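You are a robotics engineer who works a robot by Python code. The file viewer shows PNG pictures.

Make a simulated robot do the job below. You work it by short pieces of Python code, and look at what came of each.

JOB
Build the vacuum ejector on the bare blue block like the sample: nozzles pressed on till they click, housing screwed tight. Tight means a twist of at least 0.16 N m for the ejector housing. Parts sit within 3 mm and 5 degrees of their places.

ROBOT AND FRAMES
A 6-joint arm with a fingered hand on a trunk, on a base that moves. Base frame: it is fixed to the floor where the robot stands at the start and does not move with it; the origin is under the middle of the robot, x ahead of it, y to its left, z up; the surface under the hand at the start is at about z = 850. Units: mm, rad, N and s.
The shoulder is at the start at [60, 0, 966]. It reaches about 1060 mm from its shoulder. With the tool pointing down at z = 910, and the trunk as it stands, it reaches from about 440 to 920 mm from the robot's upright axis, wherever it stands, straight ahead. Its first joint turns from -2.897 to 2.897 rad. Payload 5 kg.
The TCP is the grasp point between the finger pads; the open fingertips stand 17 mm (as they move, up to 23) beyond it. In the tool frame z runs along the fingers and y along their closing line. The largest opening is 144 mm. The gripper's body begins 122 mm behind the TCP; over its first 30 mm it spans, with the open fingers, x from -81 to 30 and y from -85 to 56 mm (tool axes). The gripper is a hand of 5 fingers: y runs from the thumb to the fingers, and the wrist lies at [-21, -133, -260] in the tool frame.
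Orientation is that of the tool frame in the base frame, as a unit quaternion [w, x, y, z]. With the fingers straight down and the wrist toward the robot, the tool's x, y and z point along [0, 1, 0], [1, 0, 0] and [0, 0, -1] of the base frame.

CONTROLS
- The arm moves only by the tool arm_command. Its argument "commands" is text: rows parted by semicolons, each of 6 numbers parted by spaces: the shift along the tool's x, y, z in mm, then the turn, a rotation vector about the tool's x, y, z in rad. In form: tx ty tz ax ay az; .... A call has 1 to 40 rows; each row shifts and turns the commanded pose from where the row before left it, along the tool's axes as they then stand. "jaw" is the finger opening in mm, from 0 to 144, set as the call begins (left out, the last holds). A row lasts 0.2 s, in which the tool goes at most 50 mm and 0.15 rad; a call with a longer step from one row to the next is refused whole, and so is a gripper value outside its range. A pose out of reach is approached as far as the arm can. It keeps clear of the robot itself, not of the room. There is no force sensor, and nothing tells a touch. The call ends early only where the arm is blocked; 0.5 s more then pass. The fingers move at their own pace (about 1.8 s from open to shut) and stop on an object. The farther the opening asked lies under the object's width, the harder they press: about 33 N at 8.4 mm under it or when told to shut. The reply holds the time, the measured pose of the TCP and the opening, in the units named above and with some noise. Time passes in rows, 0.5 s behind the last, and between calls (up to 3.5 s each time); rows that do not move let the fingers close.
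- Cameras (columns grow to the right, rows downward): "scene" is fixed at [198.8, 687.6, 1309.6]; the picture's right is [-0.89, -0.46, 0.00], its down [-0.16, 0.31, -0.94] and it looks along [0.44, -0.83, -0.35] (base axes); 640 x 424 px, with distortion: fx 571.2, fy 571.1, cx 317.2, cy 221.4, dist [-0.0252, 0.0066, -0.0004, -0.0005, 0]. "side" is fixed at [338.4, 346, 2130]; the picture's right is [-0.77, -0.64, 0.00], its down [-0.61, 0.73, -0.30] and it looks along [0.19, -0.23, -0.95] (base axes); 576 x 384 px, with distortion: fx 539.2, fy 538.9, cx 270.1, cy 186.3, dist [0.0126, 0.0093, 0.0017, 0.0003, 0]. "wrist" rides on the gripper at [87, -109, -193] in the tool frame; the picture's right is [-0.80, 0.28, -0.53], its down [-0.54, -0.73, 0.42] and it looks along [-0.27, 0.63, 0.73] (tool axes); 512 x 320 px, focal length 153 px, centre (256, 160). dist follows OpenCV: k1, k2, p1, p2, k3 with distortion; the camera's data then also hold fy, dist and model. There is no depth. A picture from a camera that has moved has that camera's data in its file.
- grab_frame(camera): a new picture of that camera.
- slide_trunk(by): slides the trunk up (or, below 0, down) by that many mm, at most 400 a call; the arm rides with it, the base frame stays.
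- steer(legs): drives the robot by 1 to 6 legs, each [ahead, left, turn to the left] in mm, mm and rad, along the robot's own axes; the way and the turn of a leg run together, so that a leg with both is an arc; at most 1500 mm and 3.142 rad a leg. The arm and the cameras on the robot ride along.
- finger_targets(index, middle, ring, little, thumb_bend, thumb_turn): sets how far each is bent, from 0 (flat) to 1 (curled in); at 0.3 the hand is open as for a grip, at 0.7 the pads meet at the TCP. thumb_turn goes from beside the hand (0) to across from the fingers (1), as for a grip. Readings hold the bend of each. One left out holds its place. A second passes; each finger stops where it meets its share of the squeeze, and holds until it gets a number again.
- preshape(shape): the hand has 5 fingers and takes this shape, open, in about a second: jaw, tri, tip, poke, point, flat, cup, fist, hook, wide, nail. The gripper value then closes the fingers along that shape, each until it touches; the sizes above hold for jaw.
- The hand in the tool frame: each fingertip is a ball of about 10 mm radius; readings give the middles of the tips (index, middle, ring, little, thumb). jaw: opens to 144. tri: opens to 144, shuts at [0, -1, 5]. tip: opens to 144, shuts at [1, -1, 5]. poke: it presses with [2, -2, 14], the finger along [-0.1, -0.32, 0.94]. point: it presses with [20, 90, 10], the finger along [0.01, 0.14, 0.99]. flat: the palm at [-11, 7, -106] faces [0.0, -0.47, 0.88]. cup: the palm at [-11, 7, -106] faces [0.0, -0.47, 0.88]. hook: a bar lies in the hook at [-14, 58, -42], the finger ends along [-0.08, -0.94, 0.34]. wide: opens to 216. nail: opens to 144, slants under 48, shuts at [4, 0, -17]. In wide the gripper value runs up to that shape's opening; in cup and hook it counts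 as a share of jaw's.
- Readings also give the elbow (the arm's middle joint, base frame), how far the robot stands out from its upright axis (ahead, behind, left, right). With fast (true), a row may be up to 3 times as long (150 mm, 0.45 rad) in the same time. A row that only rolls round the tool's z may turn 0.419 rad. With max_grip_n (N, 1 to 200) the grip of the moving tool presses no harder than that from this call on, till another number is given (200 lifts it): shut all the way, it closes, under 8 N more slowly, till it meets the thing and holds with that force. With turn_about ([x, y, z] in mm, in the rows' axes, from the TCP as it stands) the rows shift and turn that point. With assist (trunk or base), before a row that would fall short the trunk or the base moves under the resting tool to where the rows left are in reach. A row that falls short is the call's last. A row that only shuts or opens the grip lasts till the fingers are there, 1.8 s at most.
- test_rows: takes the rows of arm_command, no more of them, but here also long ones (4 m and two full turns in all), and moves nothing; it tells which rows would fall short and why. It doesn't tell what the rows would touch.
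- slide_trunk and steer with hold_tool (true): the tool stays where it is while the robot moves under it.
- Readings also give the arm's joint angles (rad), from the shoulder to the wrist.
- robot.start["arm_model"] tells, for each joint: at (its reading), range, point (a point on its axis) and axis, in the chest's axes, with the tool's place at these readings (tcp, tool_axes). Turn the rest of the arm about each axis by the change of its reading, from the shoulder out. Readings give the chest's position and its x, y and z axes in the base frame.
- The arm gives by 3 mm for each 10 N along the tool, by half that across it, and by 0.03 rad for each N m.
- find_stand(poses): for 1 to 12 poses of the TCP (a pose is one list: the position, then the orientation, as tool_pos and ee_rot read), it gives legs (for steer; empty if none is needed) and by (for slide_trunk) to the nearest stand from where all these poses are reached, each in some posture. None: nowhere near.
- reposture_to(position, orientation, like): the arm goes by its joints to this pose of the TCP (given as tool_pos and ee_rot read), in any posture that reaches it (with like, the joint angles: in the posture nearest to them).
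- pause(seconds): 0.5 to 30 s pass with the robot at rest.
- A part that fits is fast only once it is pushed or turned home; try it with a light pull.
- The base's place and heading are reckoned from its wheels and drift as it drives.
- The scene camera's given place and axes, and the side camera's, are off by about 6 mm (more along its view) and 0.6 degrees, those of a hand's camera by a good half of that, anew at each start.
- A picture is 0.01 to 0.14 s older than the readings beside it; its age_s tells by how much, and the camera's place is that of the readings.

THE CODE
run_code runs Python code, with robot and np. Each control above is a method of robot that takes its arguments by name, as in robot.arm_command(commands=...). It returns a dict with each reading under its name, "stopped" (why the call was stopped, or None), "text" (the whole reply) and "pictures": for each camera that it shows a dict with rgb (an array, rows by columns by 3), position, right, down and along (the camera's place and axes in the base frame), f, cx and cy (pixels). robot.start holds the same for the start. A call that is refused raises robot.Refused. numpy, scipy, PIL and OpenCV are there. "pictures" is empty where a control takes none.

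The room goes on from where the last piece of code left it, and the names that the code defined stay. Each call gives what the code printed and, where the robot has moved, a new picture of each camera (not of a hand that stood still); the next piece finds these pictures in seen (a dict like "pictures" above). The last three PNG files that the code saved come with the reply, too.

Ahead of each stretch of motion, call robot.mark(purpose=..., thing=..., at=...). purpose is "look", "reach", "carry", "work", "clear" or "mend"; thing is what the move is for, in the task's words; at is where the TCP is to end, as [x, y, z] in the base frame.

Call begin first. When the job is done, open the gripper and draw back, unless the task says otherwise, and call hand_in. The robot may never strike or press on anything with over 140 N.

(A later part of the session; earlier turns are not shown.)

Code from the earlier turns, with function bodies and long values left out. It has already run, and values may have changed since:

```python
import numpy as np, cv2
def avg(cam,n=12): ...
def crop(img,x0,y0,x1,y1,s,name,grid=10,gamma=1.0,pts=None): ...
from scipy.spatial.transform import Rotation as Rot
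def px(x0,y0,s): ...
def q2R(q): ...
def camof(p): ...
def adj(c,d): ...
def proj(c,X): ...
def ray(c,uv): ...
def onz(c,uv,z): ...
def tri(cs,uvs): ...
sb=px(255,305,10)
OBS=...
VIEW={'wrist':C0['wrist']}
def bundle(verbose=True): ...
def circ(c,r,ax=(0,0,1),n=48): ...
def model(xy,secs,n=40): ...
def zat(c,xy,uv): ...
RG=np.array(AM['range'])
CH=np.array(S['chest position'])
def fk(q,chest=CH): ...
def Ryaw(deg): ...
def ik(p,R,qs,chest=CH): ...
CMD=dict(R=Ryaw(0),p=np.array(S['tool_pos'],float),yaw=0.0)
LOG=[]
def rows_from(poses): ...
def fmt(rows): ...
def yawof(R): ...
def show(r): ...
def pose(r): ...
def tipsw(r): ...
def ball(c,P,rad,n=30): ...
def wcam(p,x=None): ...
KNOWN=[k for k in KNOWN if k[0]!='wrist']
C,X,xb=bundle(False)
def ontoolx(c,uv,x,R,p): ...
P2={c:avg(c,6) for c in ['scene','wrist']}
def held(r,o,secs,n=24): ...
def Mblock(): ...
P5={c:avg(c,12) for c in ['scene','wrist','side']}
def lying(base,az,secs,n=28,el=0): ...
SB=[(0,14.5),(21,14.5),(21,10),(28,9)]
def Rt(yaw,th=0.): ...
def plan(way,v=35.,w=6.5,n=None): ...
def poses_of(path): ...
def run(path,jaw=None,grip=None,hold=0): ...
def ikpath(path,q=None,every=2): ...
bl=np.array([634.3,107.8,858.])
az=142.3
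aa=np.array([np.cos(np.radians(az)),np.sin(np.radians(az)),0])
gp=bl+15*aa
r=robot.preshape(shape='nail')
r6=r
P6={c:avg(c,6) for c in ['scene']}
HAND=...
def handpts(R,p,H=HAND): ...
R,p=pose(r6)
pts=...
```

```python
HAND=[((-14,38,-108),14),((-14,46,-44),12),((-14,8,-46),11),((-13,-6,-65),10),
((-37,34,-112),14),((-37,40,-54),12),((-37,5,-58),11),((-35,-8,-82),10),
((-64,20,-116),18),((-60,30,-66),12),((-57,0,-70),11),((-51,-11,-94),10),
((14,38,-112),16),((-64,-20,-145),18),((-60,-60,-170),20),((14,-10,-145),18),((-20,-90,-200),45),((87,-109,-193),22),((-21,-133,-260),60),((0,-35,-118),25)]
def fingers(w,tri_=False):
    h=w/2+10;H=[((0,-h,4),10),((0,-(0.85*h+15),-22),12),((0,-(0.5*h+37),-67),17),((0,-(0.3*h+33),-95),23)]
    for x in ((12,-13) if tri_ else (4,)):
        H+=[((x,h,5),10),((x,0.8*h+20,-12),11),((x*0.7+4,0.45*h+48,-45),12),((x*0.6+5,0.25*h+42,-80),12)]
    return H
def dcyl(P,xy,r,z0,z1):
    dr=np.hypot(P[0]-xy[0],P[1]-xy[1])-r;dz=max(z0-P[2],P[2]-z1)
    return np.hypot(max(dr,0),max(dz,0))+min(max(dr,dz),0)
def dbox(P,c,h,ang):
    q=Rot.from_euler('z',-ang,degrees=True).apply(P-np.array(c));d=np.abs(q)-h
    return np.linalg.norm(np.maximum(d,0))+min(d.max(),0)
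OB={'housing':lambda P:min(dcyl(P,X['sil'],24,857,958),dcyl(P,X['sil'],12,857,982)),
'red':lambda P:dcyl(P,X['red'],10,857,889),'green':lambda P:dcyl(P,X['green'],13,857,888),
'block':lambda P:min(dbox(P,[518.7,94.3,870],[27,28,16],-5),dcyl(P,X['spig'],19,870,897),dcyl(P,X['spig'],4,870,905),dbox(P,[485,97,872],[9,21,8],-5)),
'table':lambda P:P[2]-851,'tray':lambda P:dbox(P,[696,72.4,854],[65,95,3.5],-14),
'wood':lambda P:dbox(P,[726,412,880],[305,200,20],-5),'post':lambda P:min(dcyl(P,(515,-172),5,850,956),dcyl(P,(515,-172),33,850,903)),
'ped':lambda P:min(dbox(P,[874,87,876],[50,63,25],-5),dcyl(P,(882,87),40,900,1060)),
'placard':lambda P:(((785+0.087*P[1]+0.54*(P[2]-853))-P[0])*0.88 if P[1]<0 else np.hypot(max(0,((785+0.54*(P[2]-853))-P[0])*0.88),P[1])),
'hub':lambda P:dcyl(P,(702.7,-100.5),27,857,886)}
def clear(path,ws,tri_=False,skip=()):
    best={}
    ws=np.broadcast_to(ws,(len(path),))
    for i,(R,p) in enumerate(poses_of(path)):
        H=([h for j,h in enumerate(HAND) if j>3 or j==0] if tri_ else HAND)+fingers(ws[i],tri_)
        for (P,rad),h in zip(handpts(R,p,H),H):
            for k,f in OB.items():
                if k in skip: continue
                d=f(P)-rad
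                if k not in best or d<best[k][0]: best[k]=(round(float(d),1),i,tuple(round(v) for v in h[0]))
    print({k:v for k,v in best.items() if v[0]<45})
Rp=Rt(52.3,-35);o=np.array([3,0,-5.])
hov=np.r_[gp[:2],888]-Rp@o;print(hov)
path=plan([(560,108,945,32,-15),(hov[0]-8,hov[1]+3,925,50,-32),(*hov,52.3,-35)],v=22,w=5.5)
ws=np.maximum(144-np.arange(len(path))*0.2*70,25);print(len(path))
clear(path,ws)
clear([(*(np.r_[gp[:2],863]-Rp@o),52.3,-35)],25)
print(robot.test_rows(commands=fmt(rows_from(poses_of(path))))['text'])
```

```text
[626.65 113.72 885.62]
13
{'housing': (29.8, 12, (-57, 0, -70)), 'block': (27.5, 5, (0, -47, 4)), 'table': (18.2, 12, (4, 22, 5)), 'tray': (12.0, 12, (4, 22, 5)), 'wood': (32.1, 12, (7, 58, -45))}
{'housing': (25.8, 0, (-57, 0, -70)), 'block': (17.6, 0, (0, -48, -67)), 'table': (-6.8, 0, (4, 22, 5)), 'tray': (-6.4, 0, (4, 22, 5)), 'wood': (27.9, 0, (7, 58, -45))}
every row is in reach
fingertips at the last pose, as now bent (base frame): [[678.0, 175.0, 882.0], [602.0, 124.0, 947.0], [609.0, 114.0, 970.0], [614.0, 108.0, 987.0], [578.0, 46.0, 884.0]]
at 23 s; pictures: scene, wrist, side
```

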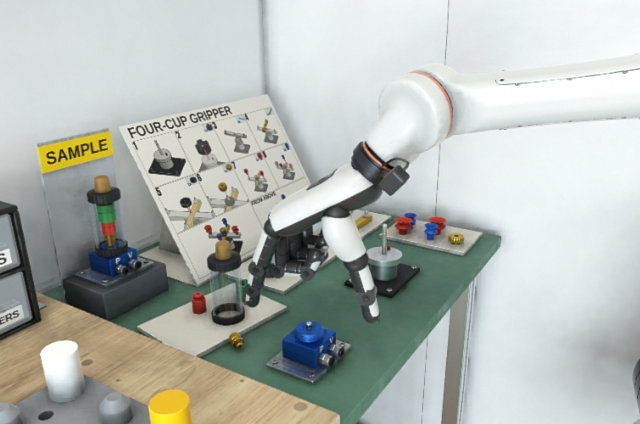

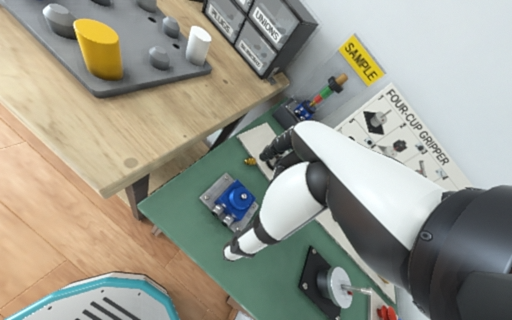

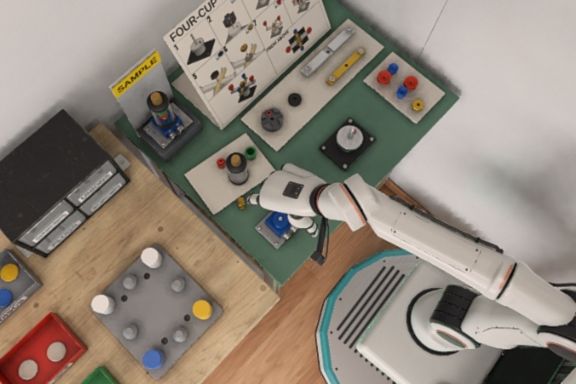

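```python
r=run(path,jaw=24,hold=1);r7=r
P7={c:avg(c,6) for c in ['scene','wrist','side']}
tw=tipsw(r);print(tw)
L=lying(bl,az,SB)
def views(P,pts,tw=None,cen=None,half=(32,28,28),g=0.65,names=('a.png','b.png','c.png')):
    for cam,hf,nm in zip(['scene','wrist','side'],half,names):
        if cam not in P: continue
        c=wcam(P[cam]) if cam=='wrist' else C[cam]
        u,v=proj(c,cen).round().astype(int)
        q=[proj(c,pts)] if pts is not None else []
        if tw is not None: q+=[ball(c,t,10) for t in tw]
        H,W=P[cam]['rgb'].shape[:2]
        x0=max(u-hf,0);y0=max(v-hf,0);s=int(480//hf)
        print(cam,'crop',x0,y0,s)
        crop(P[cam]['rgb'],x0,y0,min(u+hf,W),min(v+hf,H),s,nm,gamma=g,pts=np.concatenate(q) if q else None)
views(P7,L,tw[[0,4]],gp+[0,0,18],half=(40,34,30))
```

```text
t 27.7 stopped None pos [627.9 110.8 888. ] err [ 1.25 -2.92  2.38] roterr(deg) [0.07 0.17 0.02] yaw 52.3 w 23.8
 tips [[4.0, 22.9, -14.4], [-12.5, -6.4, -67.6], [-34.7, -10.3, -77.9], [-52.2, -11.7, -87.8], [3.1, -23.1, -18.1]] bend [0.72, 0.93, 0.95, 0.96, 0.48, 1.0]
 q [-0.22, -0.126, 0.0, 2.065, -0.003, 0.401, -1.082] trunk [-275.0, 315.0] [-0.2, -0.7, -0.002]
[[632.8  135.96 897.52]
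 [601.59 123.1  950.64]
 [608.99 112.48 971.77]
 [615.04 106.06 989.9 ]
 [603.59 100.4  901.11]]
scene crop 196 291 12
wrist crop 211 154 14
side crop 210 172 16
at 28 s; pictures: scene, wrist, side, a.png, b.png, c.png
```

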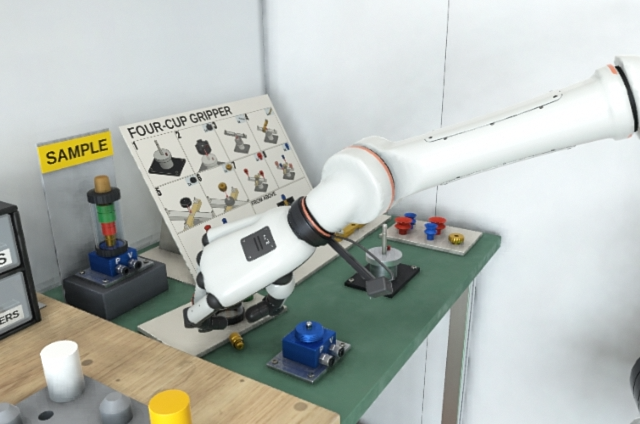

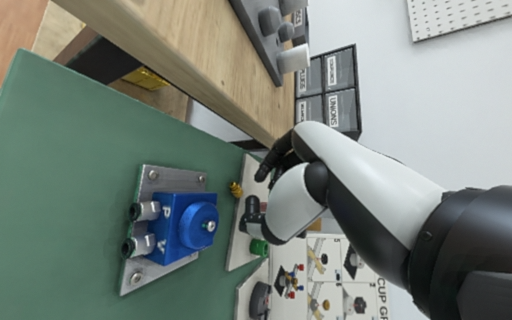

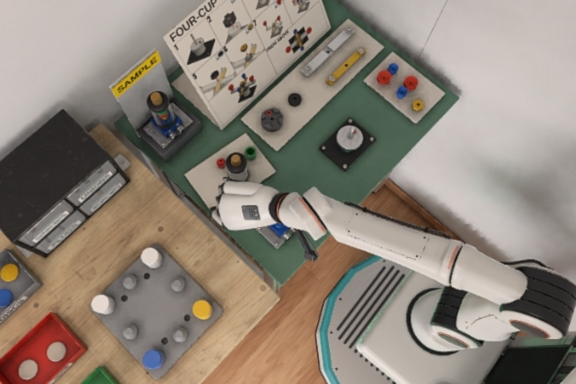

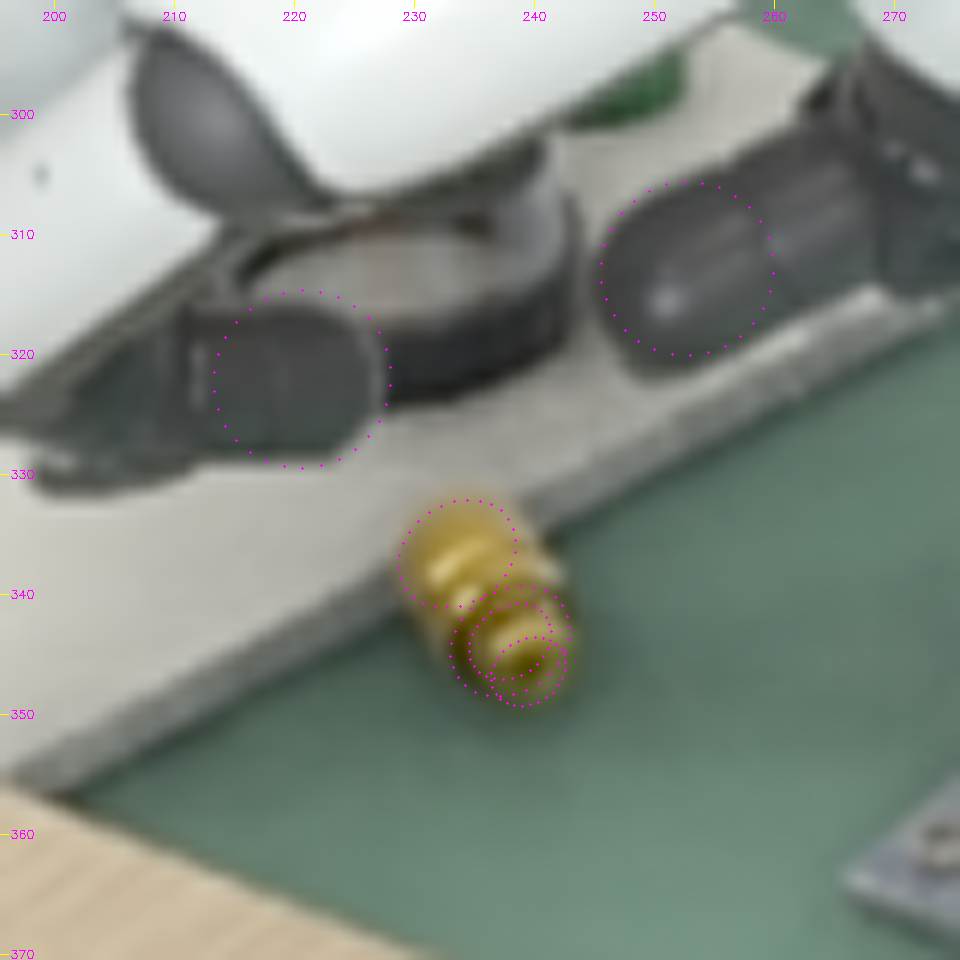

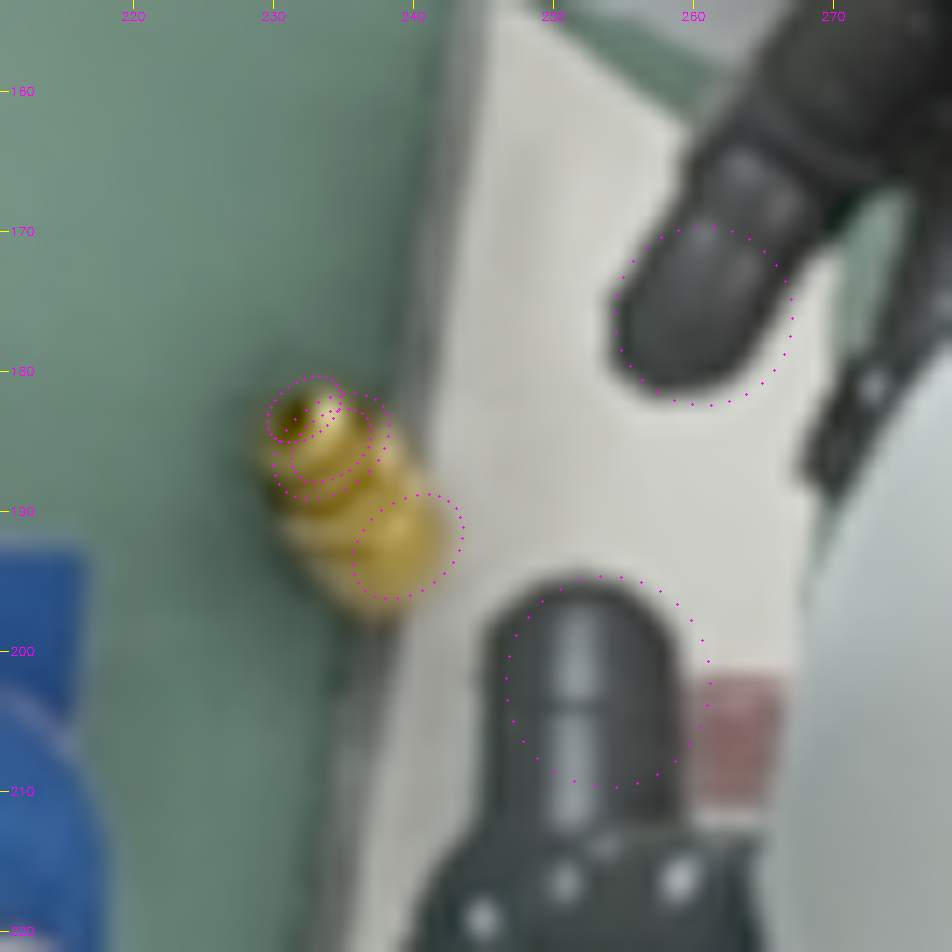

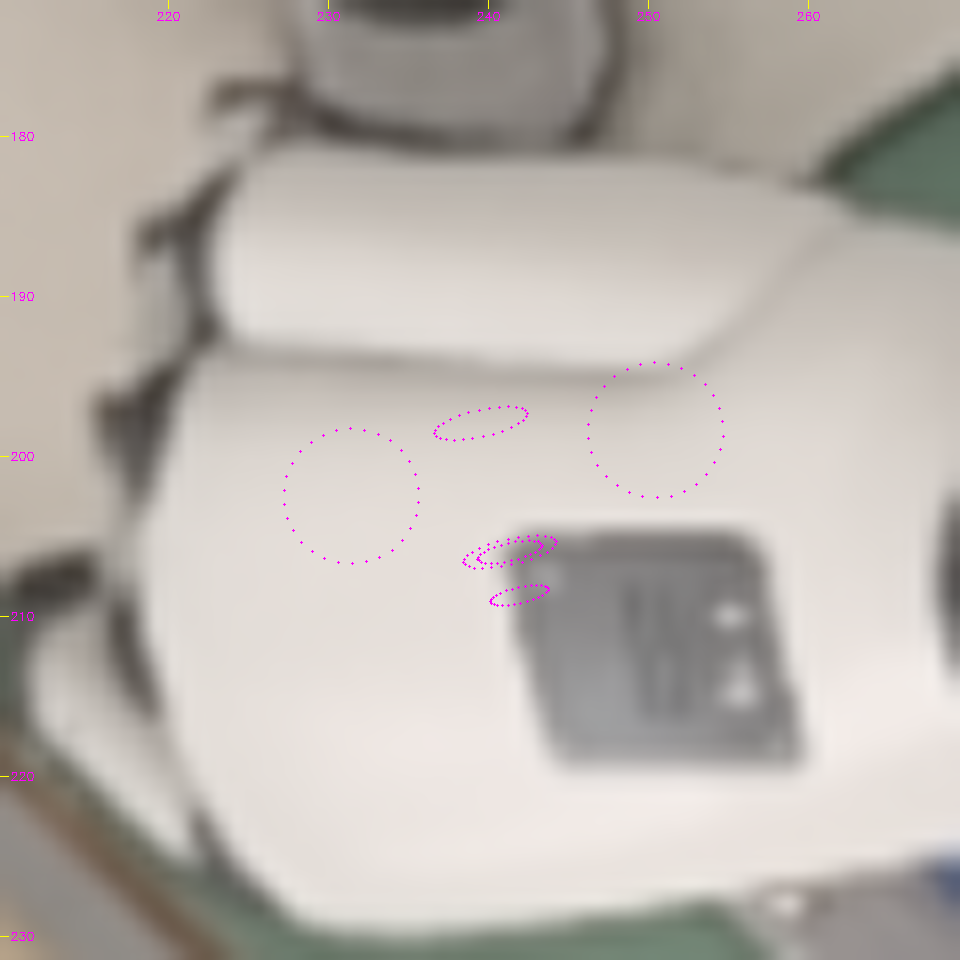

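```python
P7={c:avg(c,16) for c in ['scene','wrist']}
crop(P7['scene']['rgb'],175,285,300,350,9,'a.png',gamma=0.5)
cw=wcam(P7['wrist'])
crop(P7['wrist']['rgb'],110,140,290,305,6,'b.png',gamma=0.7,pts=proj(cw,np.array(list(X.values()))))
crop(P7['wrist']['rgb'],225,140,300,245,10,'c.png',gamma=0.5)
```

```text
at 28 s; pictures: a.png, b.png, c.png
```

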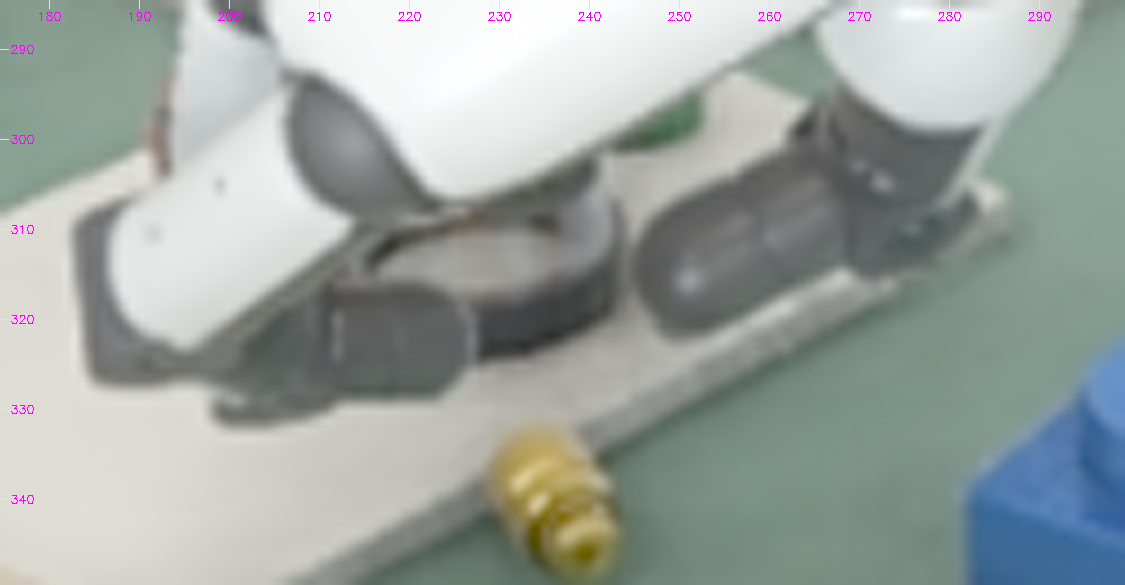

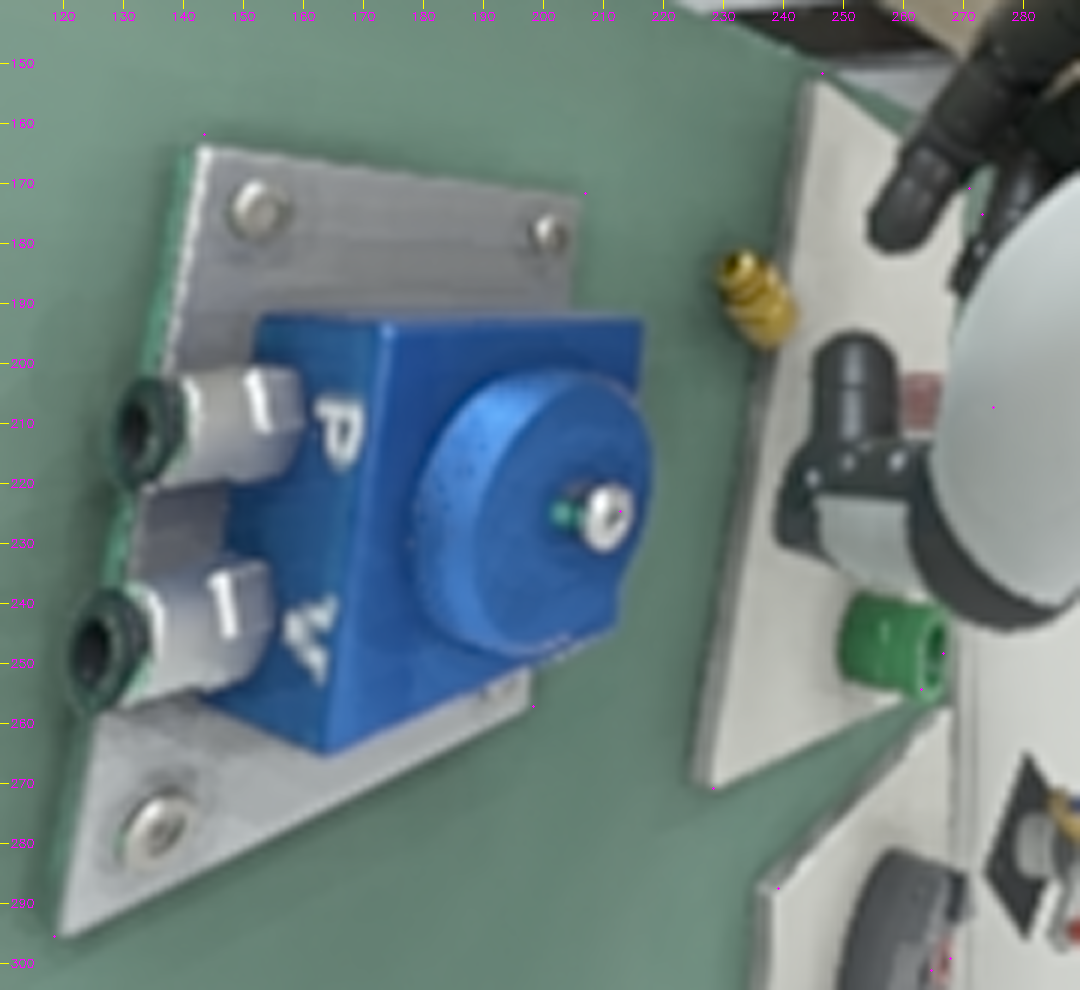

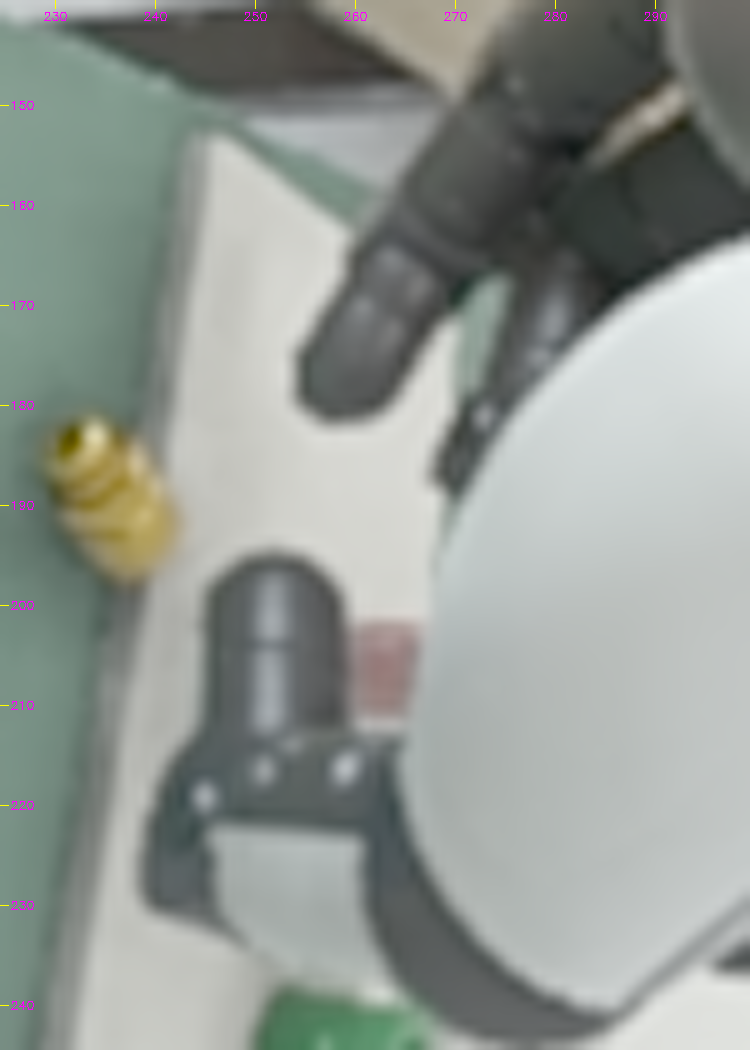

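```python
VIEW['w7']=camof(P7['wrist']);VIEW['w5']=camof(P5['wrist']);VIEW['w2']=camof(P2['wrist'])
a=px(110,140,6)
for k,uv in {'pl-+':a(201,146),'pl++':a(580,198),'pl--':a(61,939),'pl+-':a(531,708),'spig':a(610,517),'tr-+':a(819,78),'tr--':a(711,791),'t2b':a(772,892)}.items(): OBS[k]['w7']=uv
b=px(195,155,11)
for k,uv in {'pl-+':b(46,474),'pl++':b(347,192),'pl--':b(477,908)}.items(): OBS[k]['w5']=uv
OBS['btip']=dict(scene=px(215,320,22)(553,590),w7=px(211,154,14)(290,421),side=px(222,185,24)(478,585))
OBS['brass']['w2']=px(210,155,11)(503,381)
tw=tipsw(r7);e=px(196,291,12);f=px(211,154,14)
KNOWN+=[('scene',tw[0],e(297,383),0.5),('scene',tw[4],e(684,276),0.5),('w7',tw[0],f(683,330),0.5),('w7',tw[4],f(584,668),0.5)]
C,X,xb=bundle()
crop(P5['wrist']['rgb'],60,0,260,130,5,'a.png',pts=proj(C['w5'],np.array(list(X.values()))))
crop(P2['wrist']['rgb'],20,30,280,290,4,'b.png',pts=proj(C['w2'],np.array(list(X.values()))))
crop(P5['wrist']['rgb'],280,230,410,320,7,'c.png',pts=proj(C['w5'],np.array(list(X.values()))))
```

```text
cost 50.76022775619475
[[ 7.59  3.48  9.9  -0.44 -0.11  0.67]
 [-2.61  0.94  0.6  -0.04  0.1   0.35]
 [ 4.16 -3.52 -7.9  -0.41  0.16 -0.2 ]
 [ 0.01  0.17  0.24 -0.03  0.03 -0.02]
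 [-0.16 -0.19  0.12  0.03 -0.03 -0.01]
 [ 0.31 -0.35 -0.45  0.    0.02  0.02]
 [-0.07  0.06  0.02 -0.   -0.01 -0.01]
 [ 0.01  0.21 -0.04 -0.02  0.   -0.  ]]
pl++ [559.85 139.9  856.08] [0.6 0.5 0.6] [[-0.2, -0.1], [0.4, 0.2], [-0.2, 0.1], [0.1, -0.0], [0.2, 0.1], [-0.3, 0.2]]
pl-+ [485.8  145.93 856.12] [0.6 0.6 0.6] [[0.2, 0.0], [-0.2, -0.6], [-0.0, 0.1], [0.0, -0.2], [0.0, 0.1]]
pl-- [477.68  46.95 856.17] [0.6 0.6 0.6] [[-0.3, -0.3], [-0.2, -0.1], [0.2, -0.3], [-0.5, -0.1], [0.1, -0.2]]
pl+- [552.74  40.18 856.13] [0.7 0.6 0.6] [[-0.0, -0.0], [-0.0, -0.3], [-0.1, 0.1]]
spig [519.03  93.25 904.76] [0.6 0.6 0.7] [[0.0, 0.2], [0.1, 0.3], [0.1, 0.2], [0.2, 0.0]]
tr++ [783.03 147.81 857.73] [0.8 0.6 0.6] [[-0.2, -0.1], [0.0, -0.0], [-0.2, 0.4], [-0.0, 0.1]]
tr+- [737.43 -36.39 857.73] [1.1 0.9 0.7] [[-0.1, -0.0], [-0.0, 0.1]]
tr-- [610.78  -4.72 857.76] [0.7 0.6 0.6] [[0.6, -0.0], [-0.1, 0.0], [-0.1, -0.5], [0.2, -0.2], [-0.2, -0.0]]
tr-+ [656.4  179.31 857.69] [0.7 0.5 0.6] [[0.2, 0.1], [-0.2, -0.2], [0.2, -0.0], [-0.0, -0.0]]
brass [722.42 137.05 886.15] [0.7 0.6 0.8] [[-0.0, -0.0], [-0.2, 0.2], [0.3, -0.2], [-0.1, -0.0], [0.0, 0.2]]
red [726.08  69.43 889.12] [1.  1.  1.1] [[0.0, 0.0], [-0.0, -0.0]]
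green [684.9    3.61 887.76] [0.9 0.9 1. ] [[-0.5, -0.2], [0.3, 0.3], [0.1, 0.5]]
sil [674.35  65.12 982.28] [0.6 0.7 0.7] [[-0.0, -0.1], [0.2, 0.5], [0.2, 0.1], [0.1, -0.1]]
b1 [ 556.59 -128.06  861.34] [0.9 1.  0.8] [[-0.0, 0.1], [-0.1, -0.0], [0.0, 0.2]]
b2 [ 485.25 -122.89  861.27] [0.8 1.  0.8] [[-0.0, -0.1], [0.1, -0.1], [-0.2, -0.1]]
b3 [ 476.83 -224.37  861.33] [1.  1.3 0.9] [[-0.0, 0.0], [0.0, -0.0]]
b4 [ 549.37 -230.08  861.3 ] [1.1 1.2 0.9] [[0.0, 0.2], [0.3, -0.1]]
redhole [ 720.93 -109.46  876.72] [0.9 1.  1. ] [[-0.0, 0.0], [0.1, -0.0], [-0.1, -0.0], [0.1, -0.0]]
hubhole [ 703.76 -101.67  877.03] [0.9 1.  1. ] [[-0.1, -0.1], [-0.0, 0.0], [-0.1, 0.3], [0.0, 0.0]]
yhole [ 651.58 -347.66  871.15] [1.3 1.8 1.5] [[0.0, 0.0], [-0.1, -0.0]]
nut [ 439.63 -371.23  875.26] [1.2 2.4 1.6] [[0.1, 0.0], [0.0, -0.1]]
t3a [ 404.5  -454.9   857.65] [1.3 1.9 0.7] [[-0.0, -0.4], [-0.2, 0.1]]
t3b [ 414.43 -330.73  857.74] [1.1 1.4 0.7] [[-0.1, 0.1], [0.0, 0.1]]
t2a [ 609.09 -464.22  857.8 ] [1.5 1.7 0.7] [[0.3, 0.4], [-0.3, -0.3]]
t2b [641.54 -46.44 857.67] [0.8 0.7 0.6] [[0.4, -0.2], [0.1, -0.3], [-0.3, 0.1], [0.2, -0.1]]
knot [720.13 289.07 900.22] [0.7 0.5 0.6] [[-0.0, -0.0], [-0.0, 0.1], [0.1, 0.0], [-0.0, -0.0]]
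knot2 [659.96 297.77 900.24] [0.7 0.5 0.7] [[-0.1, 0.0], [-0.2, -0.2], [-0.1, 0.2]]
hole [666.17 388.3  914.1 ] [0.7 0.6 0.7] [[-0.2, -0.2], [0.0, 0.0], [-0.3, -0.0], [0.2, 0.4]]
wtop [676.6  351.12 968.53] [0.7 0.6 0.7] [[0.4, 0.3], [-0.2, -0.2], [0.3, -0.2], [-0.3, -0.2]]
ytop [515.17 364.31 968.5 ] [0.9 0.7 0.8] [[0.2, -0.0], [-0.4, 0.0]]
hole2 [671.34 455.56 914.15] [0.9 0.8 0.8] [[0.0, 0.1], [-0.1, 0.0], [-0.1, -0.0]]
btip [612.62 123.99 858.01] [0.8 0.6 0.8] [[-0.1, 0.2], [0.2, -0.1], [0.5, -0.2]]
scene [0.51 0.52]
scene [0.68 1.32]
scene [-0.3   0.26]
scene [-0.35 -0.13]
scene [-0.19 -0.01]
w1 [-0.58  0.19]
w1 [-0.67  0.5 ]
w1 [-0.7  -0.27]
side [0.01 0.23]
scene [0.35 0.11]
scene [ 0.2  -0.18]
w7 [ 0.45 -0.8 ]
w7 [0.6  1.02]
at 28 s; pictures: a.png, b.png, c.png
```

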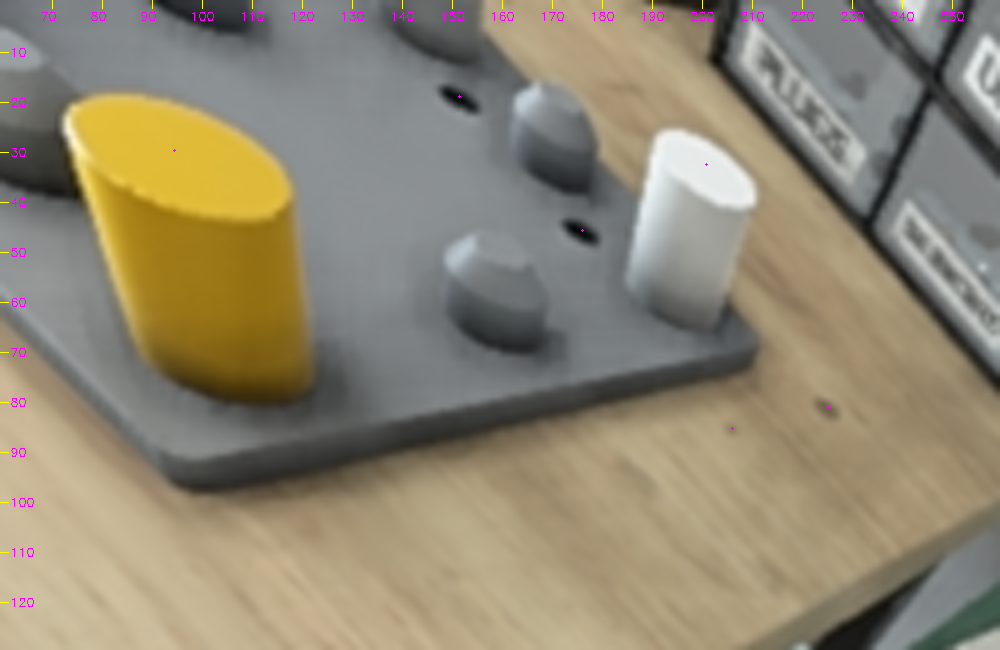

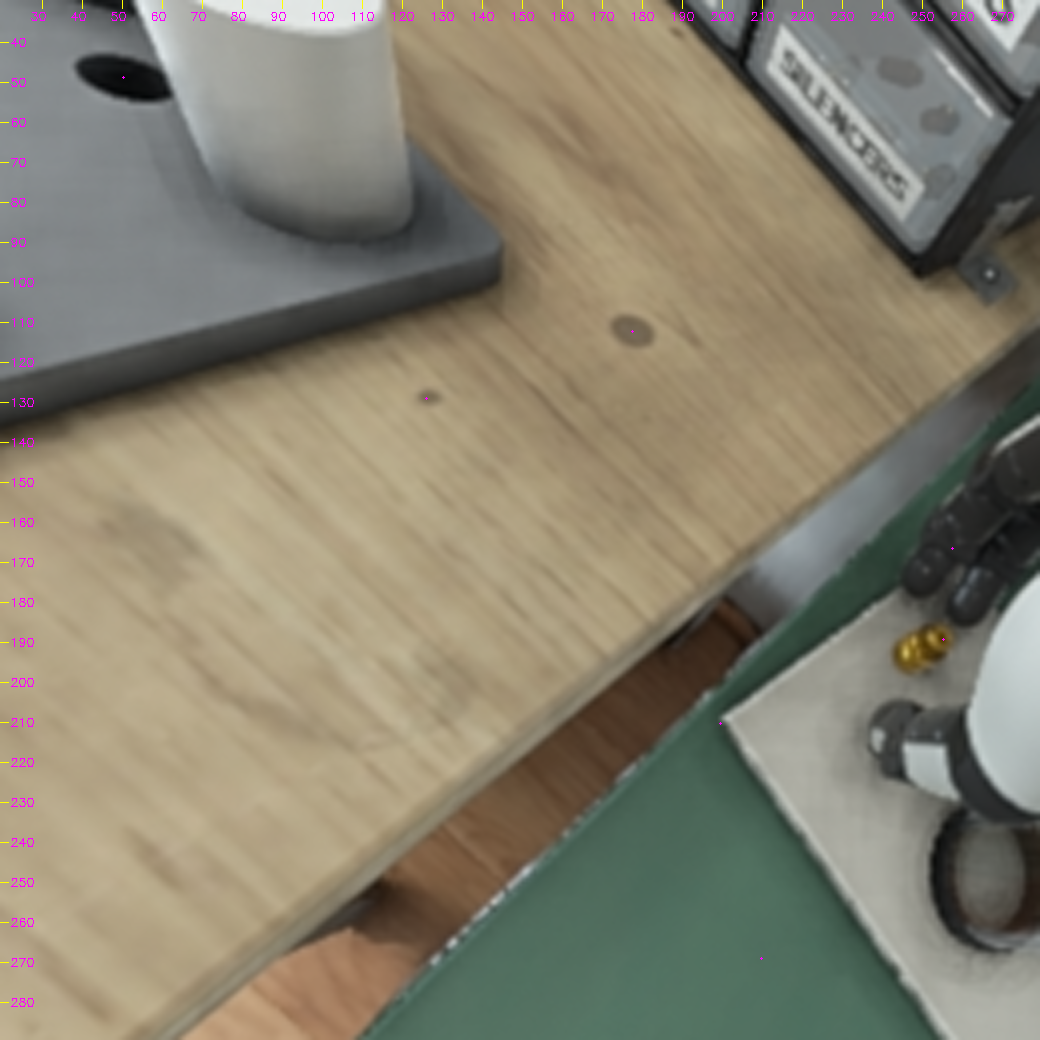

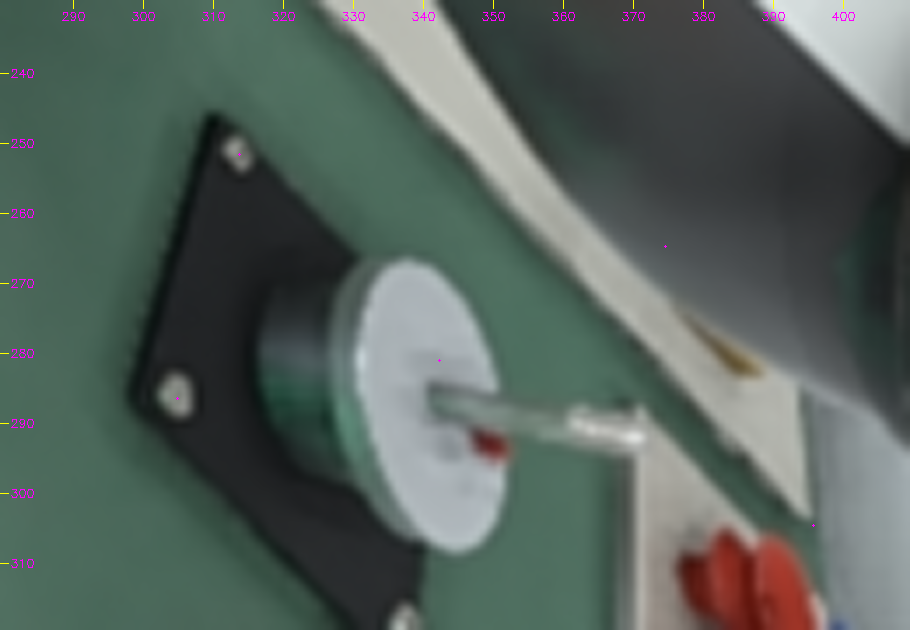

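```python
a=px(110,140,6)
print('plate bottom',zat(C['w7'],X['pl-+'],a(182,147)),zat(C['scene'],X['pl-+'],sb(576,792)))
print('tray bottom',zat(C['w7'],X['tr-+'],a(802,78)),zat(C['w7'],X['tr--'],a(693,785)),zat(C['scene'],X['tr--'],sb(322,46)))
az=141.5;aa=np.array([np.cos(np.radians(az)),np.sin(np.radians(az)),0]);bl=np.r_[X['btip'][:2],858.4]-28.3*aa;print(bl)
SB=[(0,14.5),(21,14.5),(25,10),(28.3,7)]
L=lying(bl,az,SB)
crop(P5['scene']['rgb'],215,320,260,362,22,'a.png',gamma=0.8,grid=5,pts=proj(C['scene'],L))
crop(P5['side']['rgb'],222,185,262,222,24,'b.png',gamma=0.8,grid=5,pts=proj(C['side'],L))
crop(P7['wrist']['rgb'],220,173,252,205,30,'c.png',gamma=0.8,grid=5,pts=proj(C['w7'],L))
```

```text
plate bottom [485.82 145.73 851.25] [486.05 146.07 852.51]
tray bottom [656.35 179.56 851.6 ] [610.75  -4.75 852.65] [611.66  -4.17 852.76]
[634.76 106.37 858.4 ]
at 28 s; pictures: a.png, b.png, c.png
```

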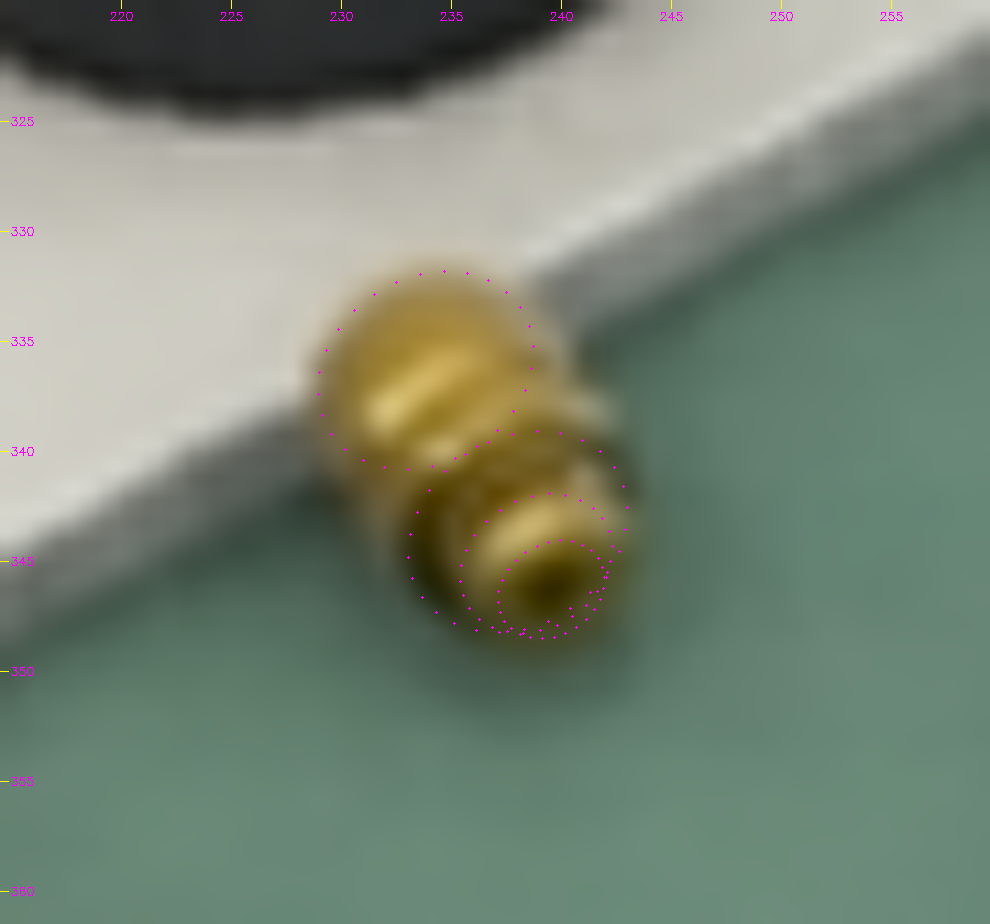

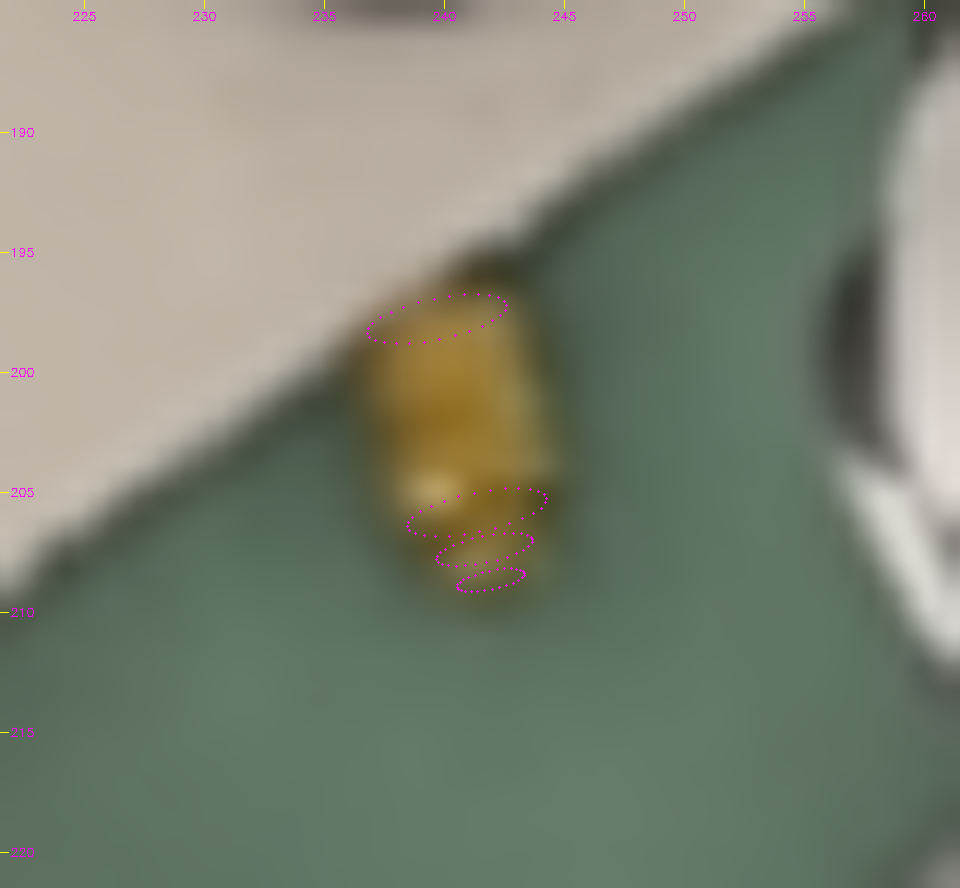

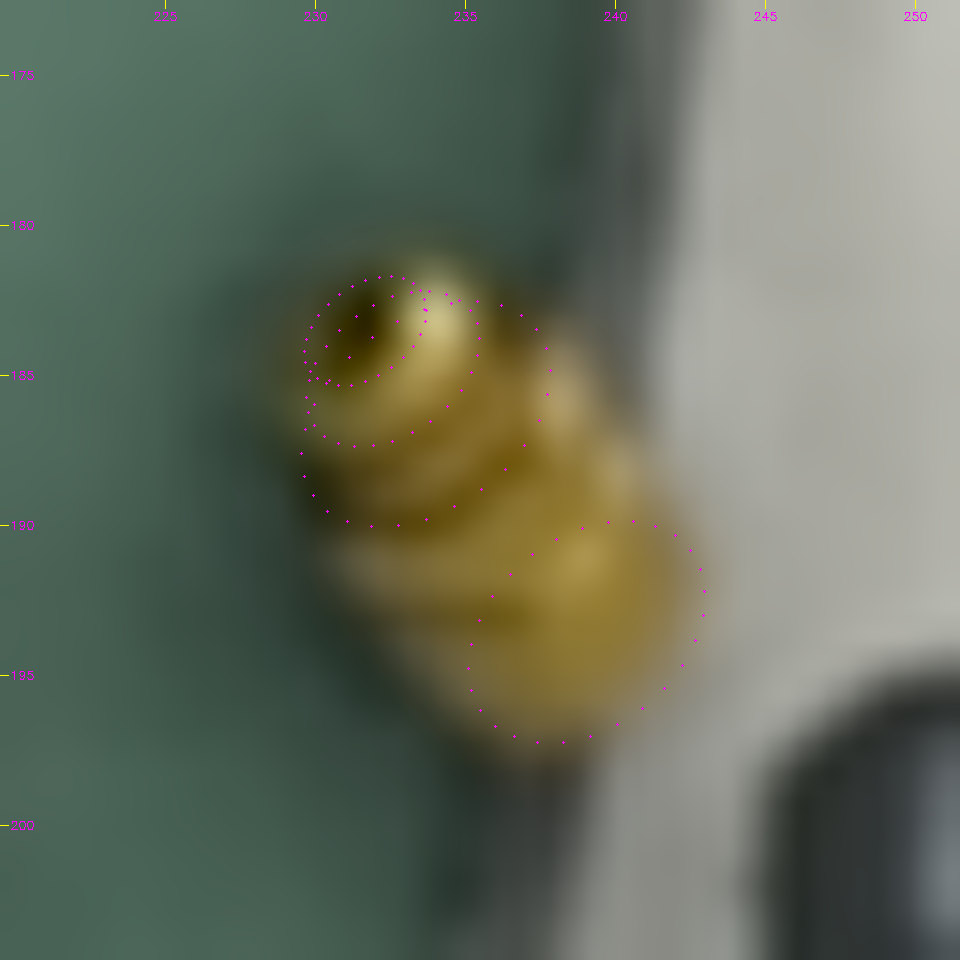

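```python
r=robot.preshape(shape='tip');show(r)
Rp=Rt(51.5,-35);o=np.array([1,0,5.]);gp=bl+13.5*aa
err=np.array([1.1,-2.7,2.2])
hov=np.r_[gp[:2],881]-Rp@o-err;print(hov)
r=run(plan([(*hov,51.5,-35)],n=8),jaw=21,hold=2);r8=r
P8={c:avg(c,8) for c in ['scene','wrist']}
tw=tipsw(r);print(tw[[0,4]],gp)
views(P8,L,tw[[0,4]],gp+[0,0,12],half=(40,30,30))
```

```text
t 28.6 stopped None pos [627.7 111.1 888.4] err [ 1.05 -2.62  2.78] roterr(deg) [0.07 0.17 0.02] yaw 52.3 w 133.9
 tips [[0.2, 77.1, 5.4], [-12.5, -6.4, -67.6], [-34.7, -10.3, -77.9], [-52.2, -11.7, -87.8], [0.3, -79.4, 3.4]] bend [0.31, 0.93, 0.95, 0.96, 0.34, 0.97]
 q [-0.22, -0.126, 0.0, 2.063, -0.002, 0.403, -1.082] trunk [-275.0, 315.0] [-0.2, -0.7, -0.002]
[621.49 118.75 883.47]
t 32.9 stopped None pos [623.5 117.  883.2] err [ 2.01 -1.75 -0.27] roterr(deg) [-0.15  0.14 -0.14] yaw 51.4 w 19.9
 tips [[1.1, 20.3, 6.1], [-11.7, -4.6, -66.3], [-35.6, -11.0, -78.3], [-52.9, -12.4, -86.8], [-0.5, -21.9, 4.6]] bend [0.64, 0.93, 0.95, 0.96, 0.64, 1.0]
 q [-0.246, -0.133, 0.0, 2.077, -0.096, 0.394, -0.962] trunk [-275.0, 315.0] [-0.2, -0.7, -0.002]
[[638.19 131.22 877.5 ]
 [612.2   97.98 879.79]] [624.2  114.78 858.4 ]
scene crop 196 294 12
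wrist crop 214 162 16
at 33 s; pictures: scene, wrist, side, a.png, b.png
```

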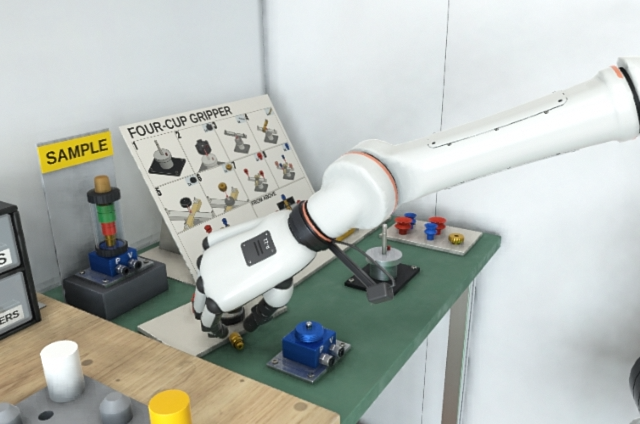

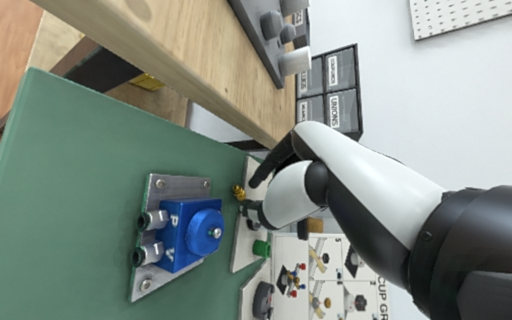

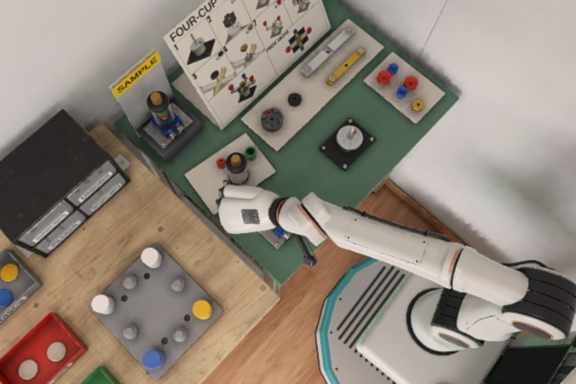

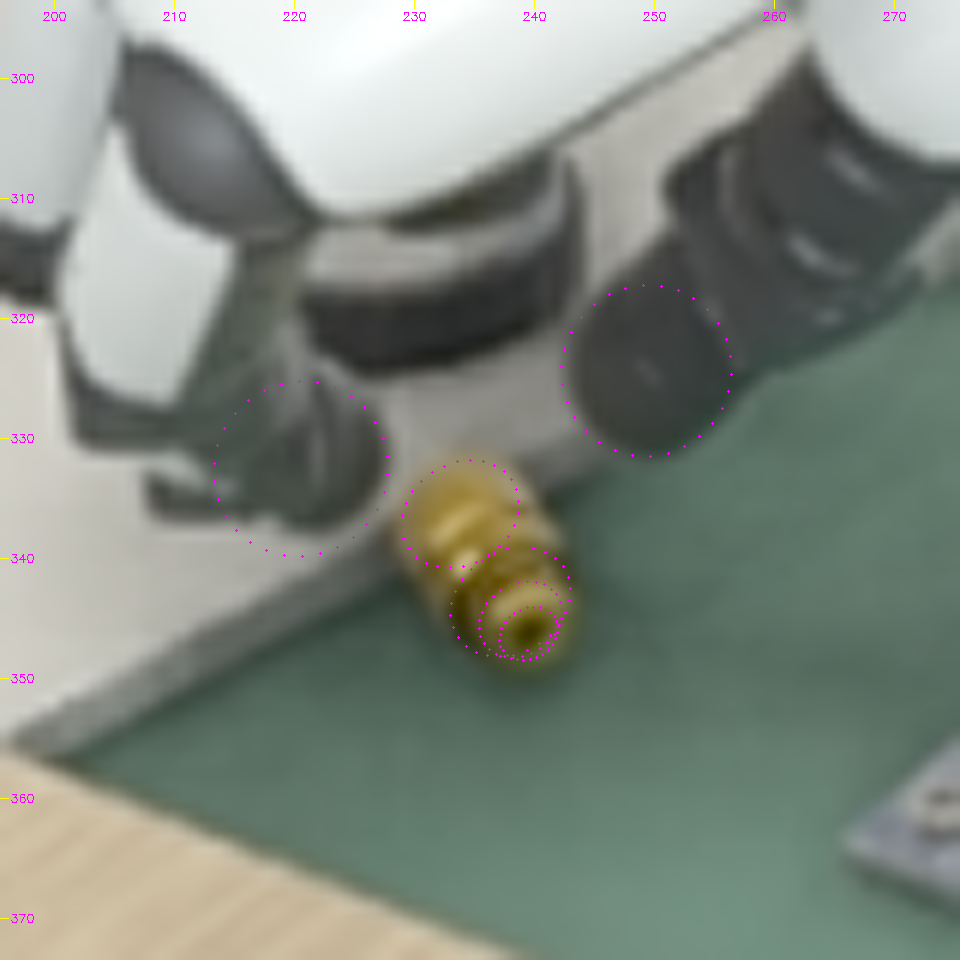

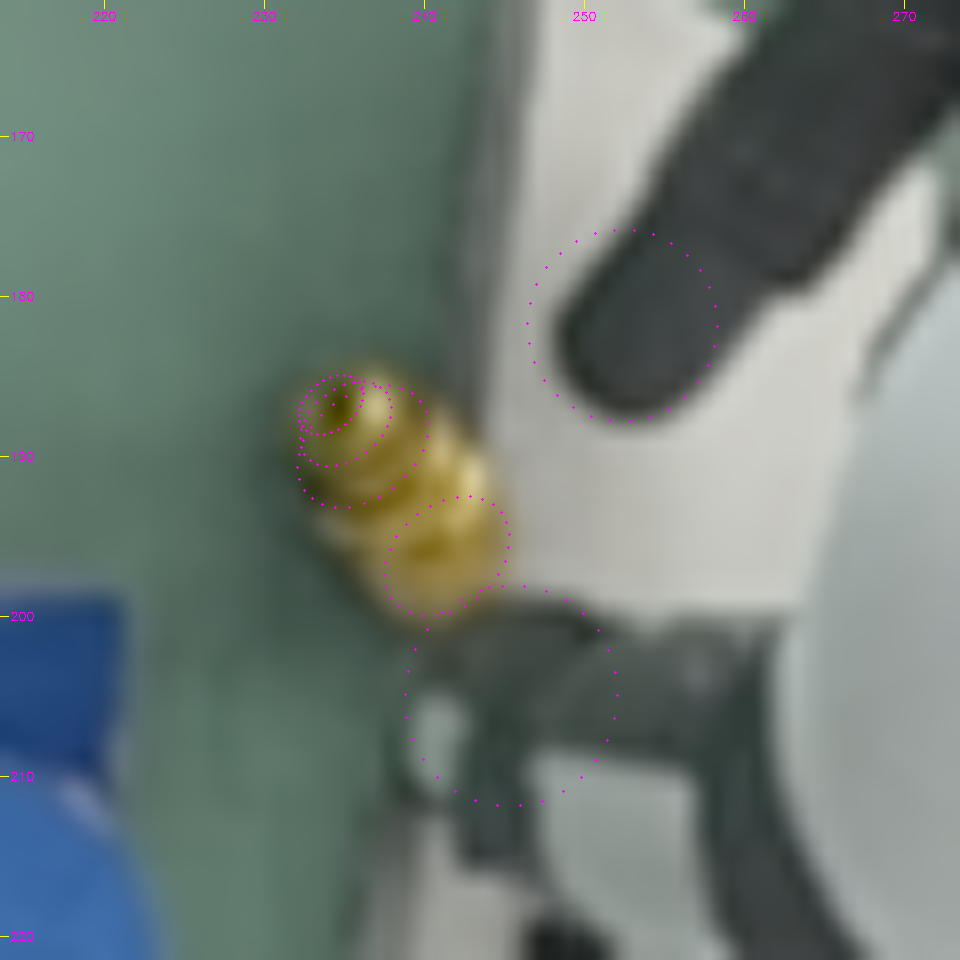

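```python
r=run(plan([(*(CMD['p']+[-2.3,-0.3,-8]),51.5,-35),(*(CMD['p']+[-2.3,-0.3,-17.5]),51.5,-35)],n=5),hold=1);r9=r
P9={c:avg(c,6) for c in ['scene','wrist']}
tw=tipsw(r);print(tw[[0,4]],gp,[((t-bl)@aa,(t-bl)@Rp[:,1]) for t in tw[[0,4]]])
views(P9,L,tw[[0,4]],gp+[0,0,2],half=(34,30,30))
```

```text
t 34.4 stopped None pos [619.8 117.6 868.3] err [ 0.61 -0.85  2.33] roterr(deg) [-0.01  0.09 -0.21] yaw 51.3 w 20.4
 tips [[1.2, 18.4, 6.1], [-11.7, -4.6, -66.3], [-35.6, -11.0, -78.3], [-52.9, -12.4, -86.8], [-0.5, -21.9, 4.6]] bend [0.64, 0.93, 0.95, 0.96, 0.64, 1.0]
 q [-0.248, -0.129, 0.0, 2.117, -0.089, 0.342, -0.942] trunk [-275.0, 315.0] [-0.2, -0.7, -0.002]
[[633.26 130.38 862.59]
 [608.48  98.61 864.84]] [624.2  114.78 858.4 ] [(np.float64(16.121667549651065), np.float64(17.856440834788202)), (np.float64(15.73752464257153), np.float64(-22.44272907455607))]
scene crop 202 306 14
wrist crop 219 164 16
at 36 s; pictures: scene, wrist, side, a.png, b.png
```

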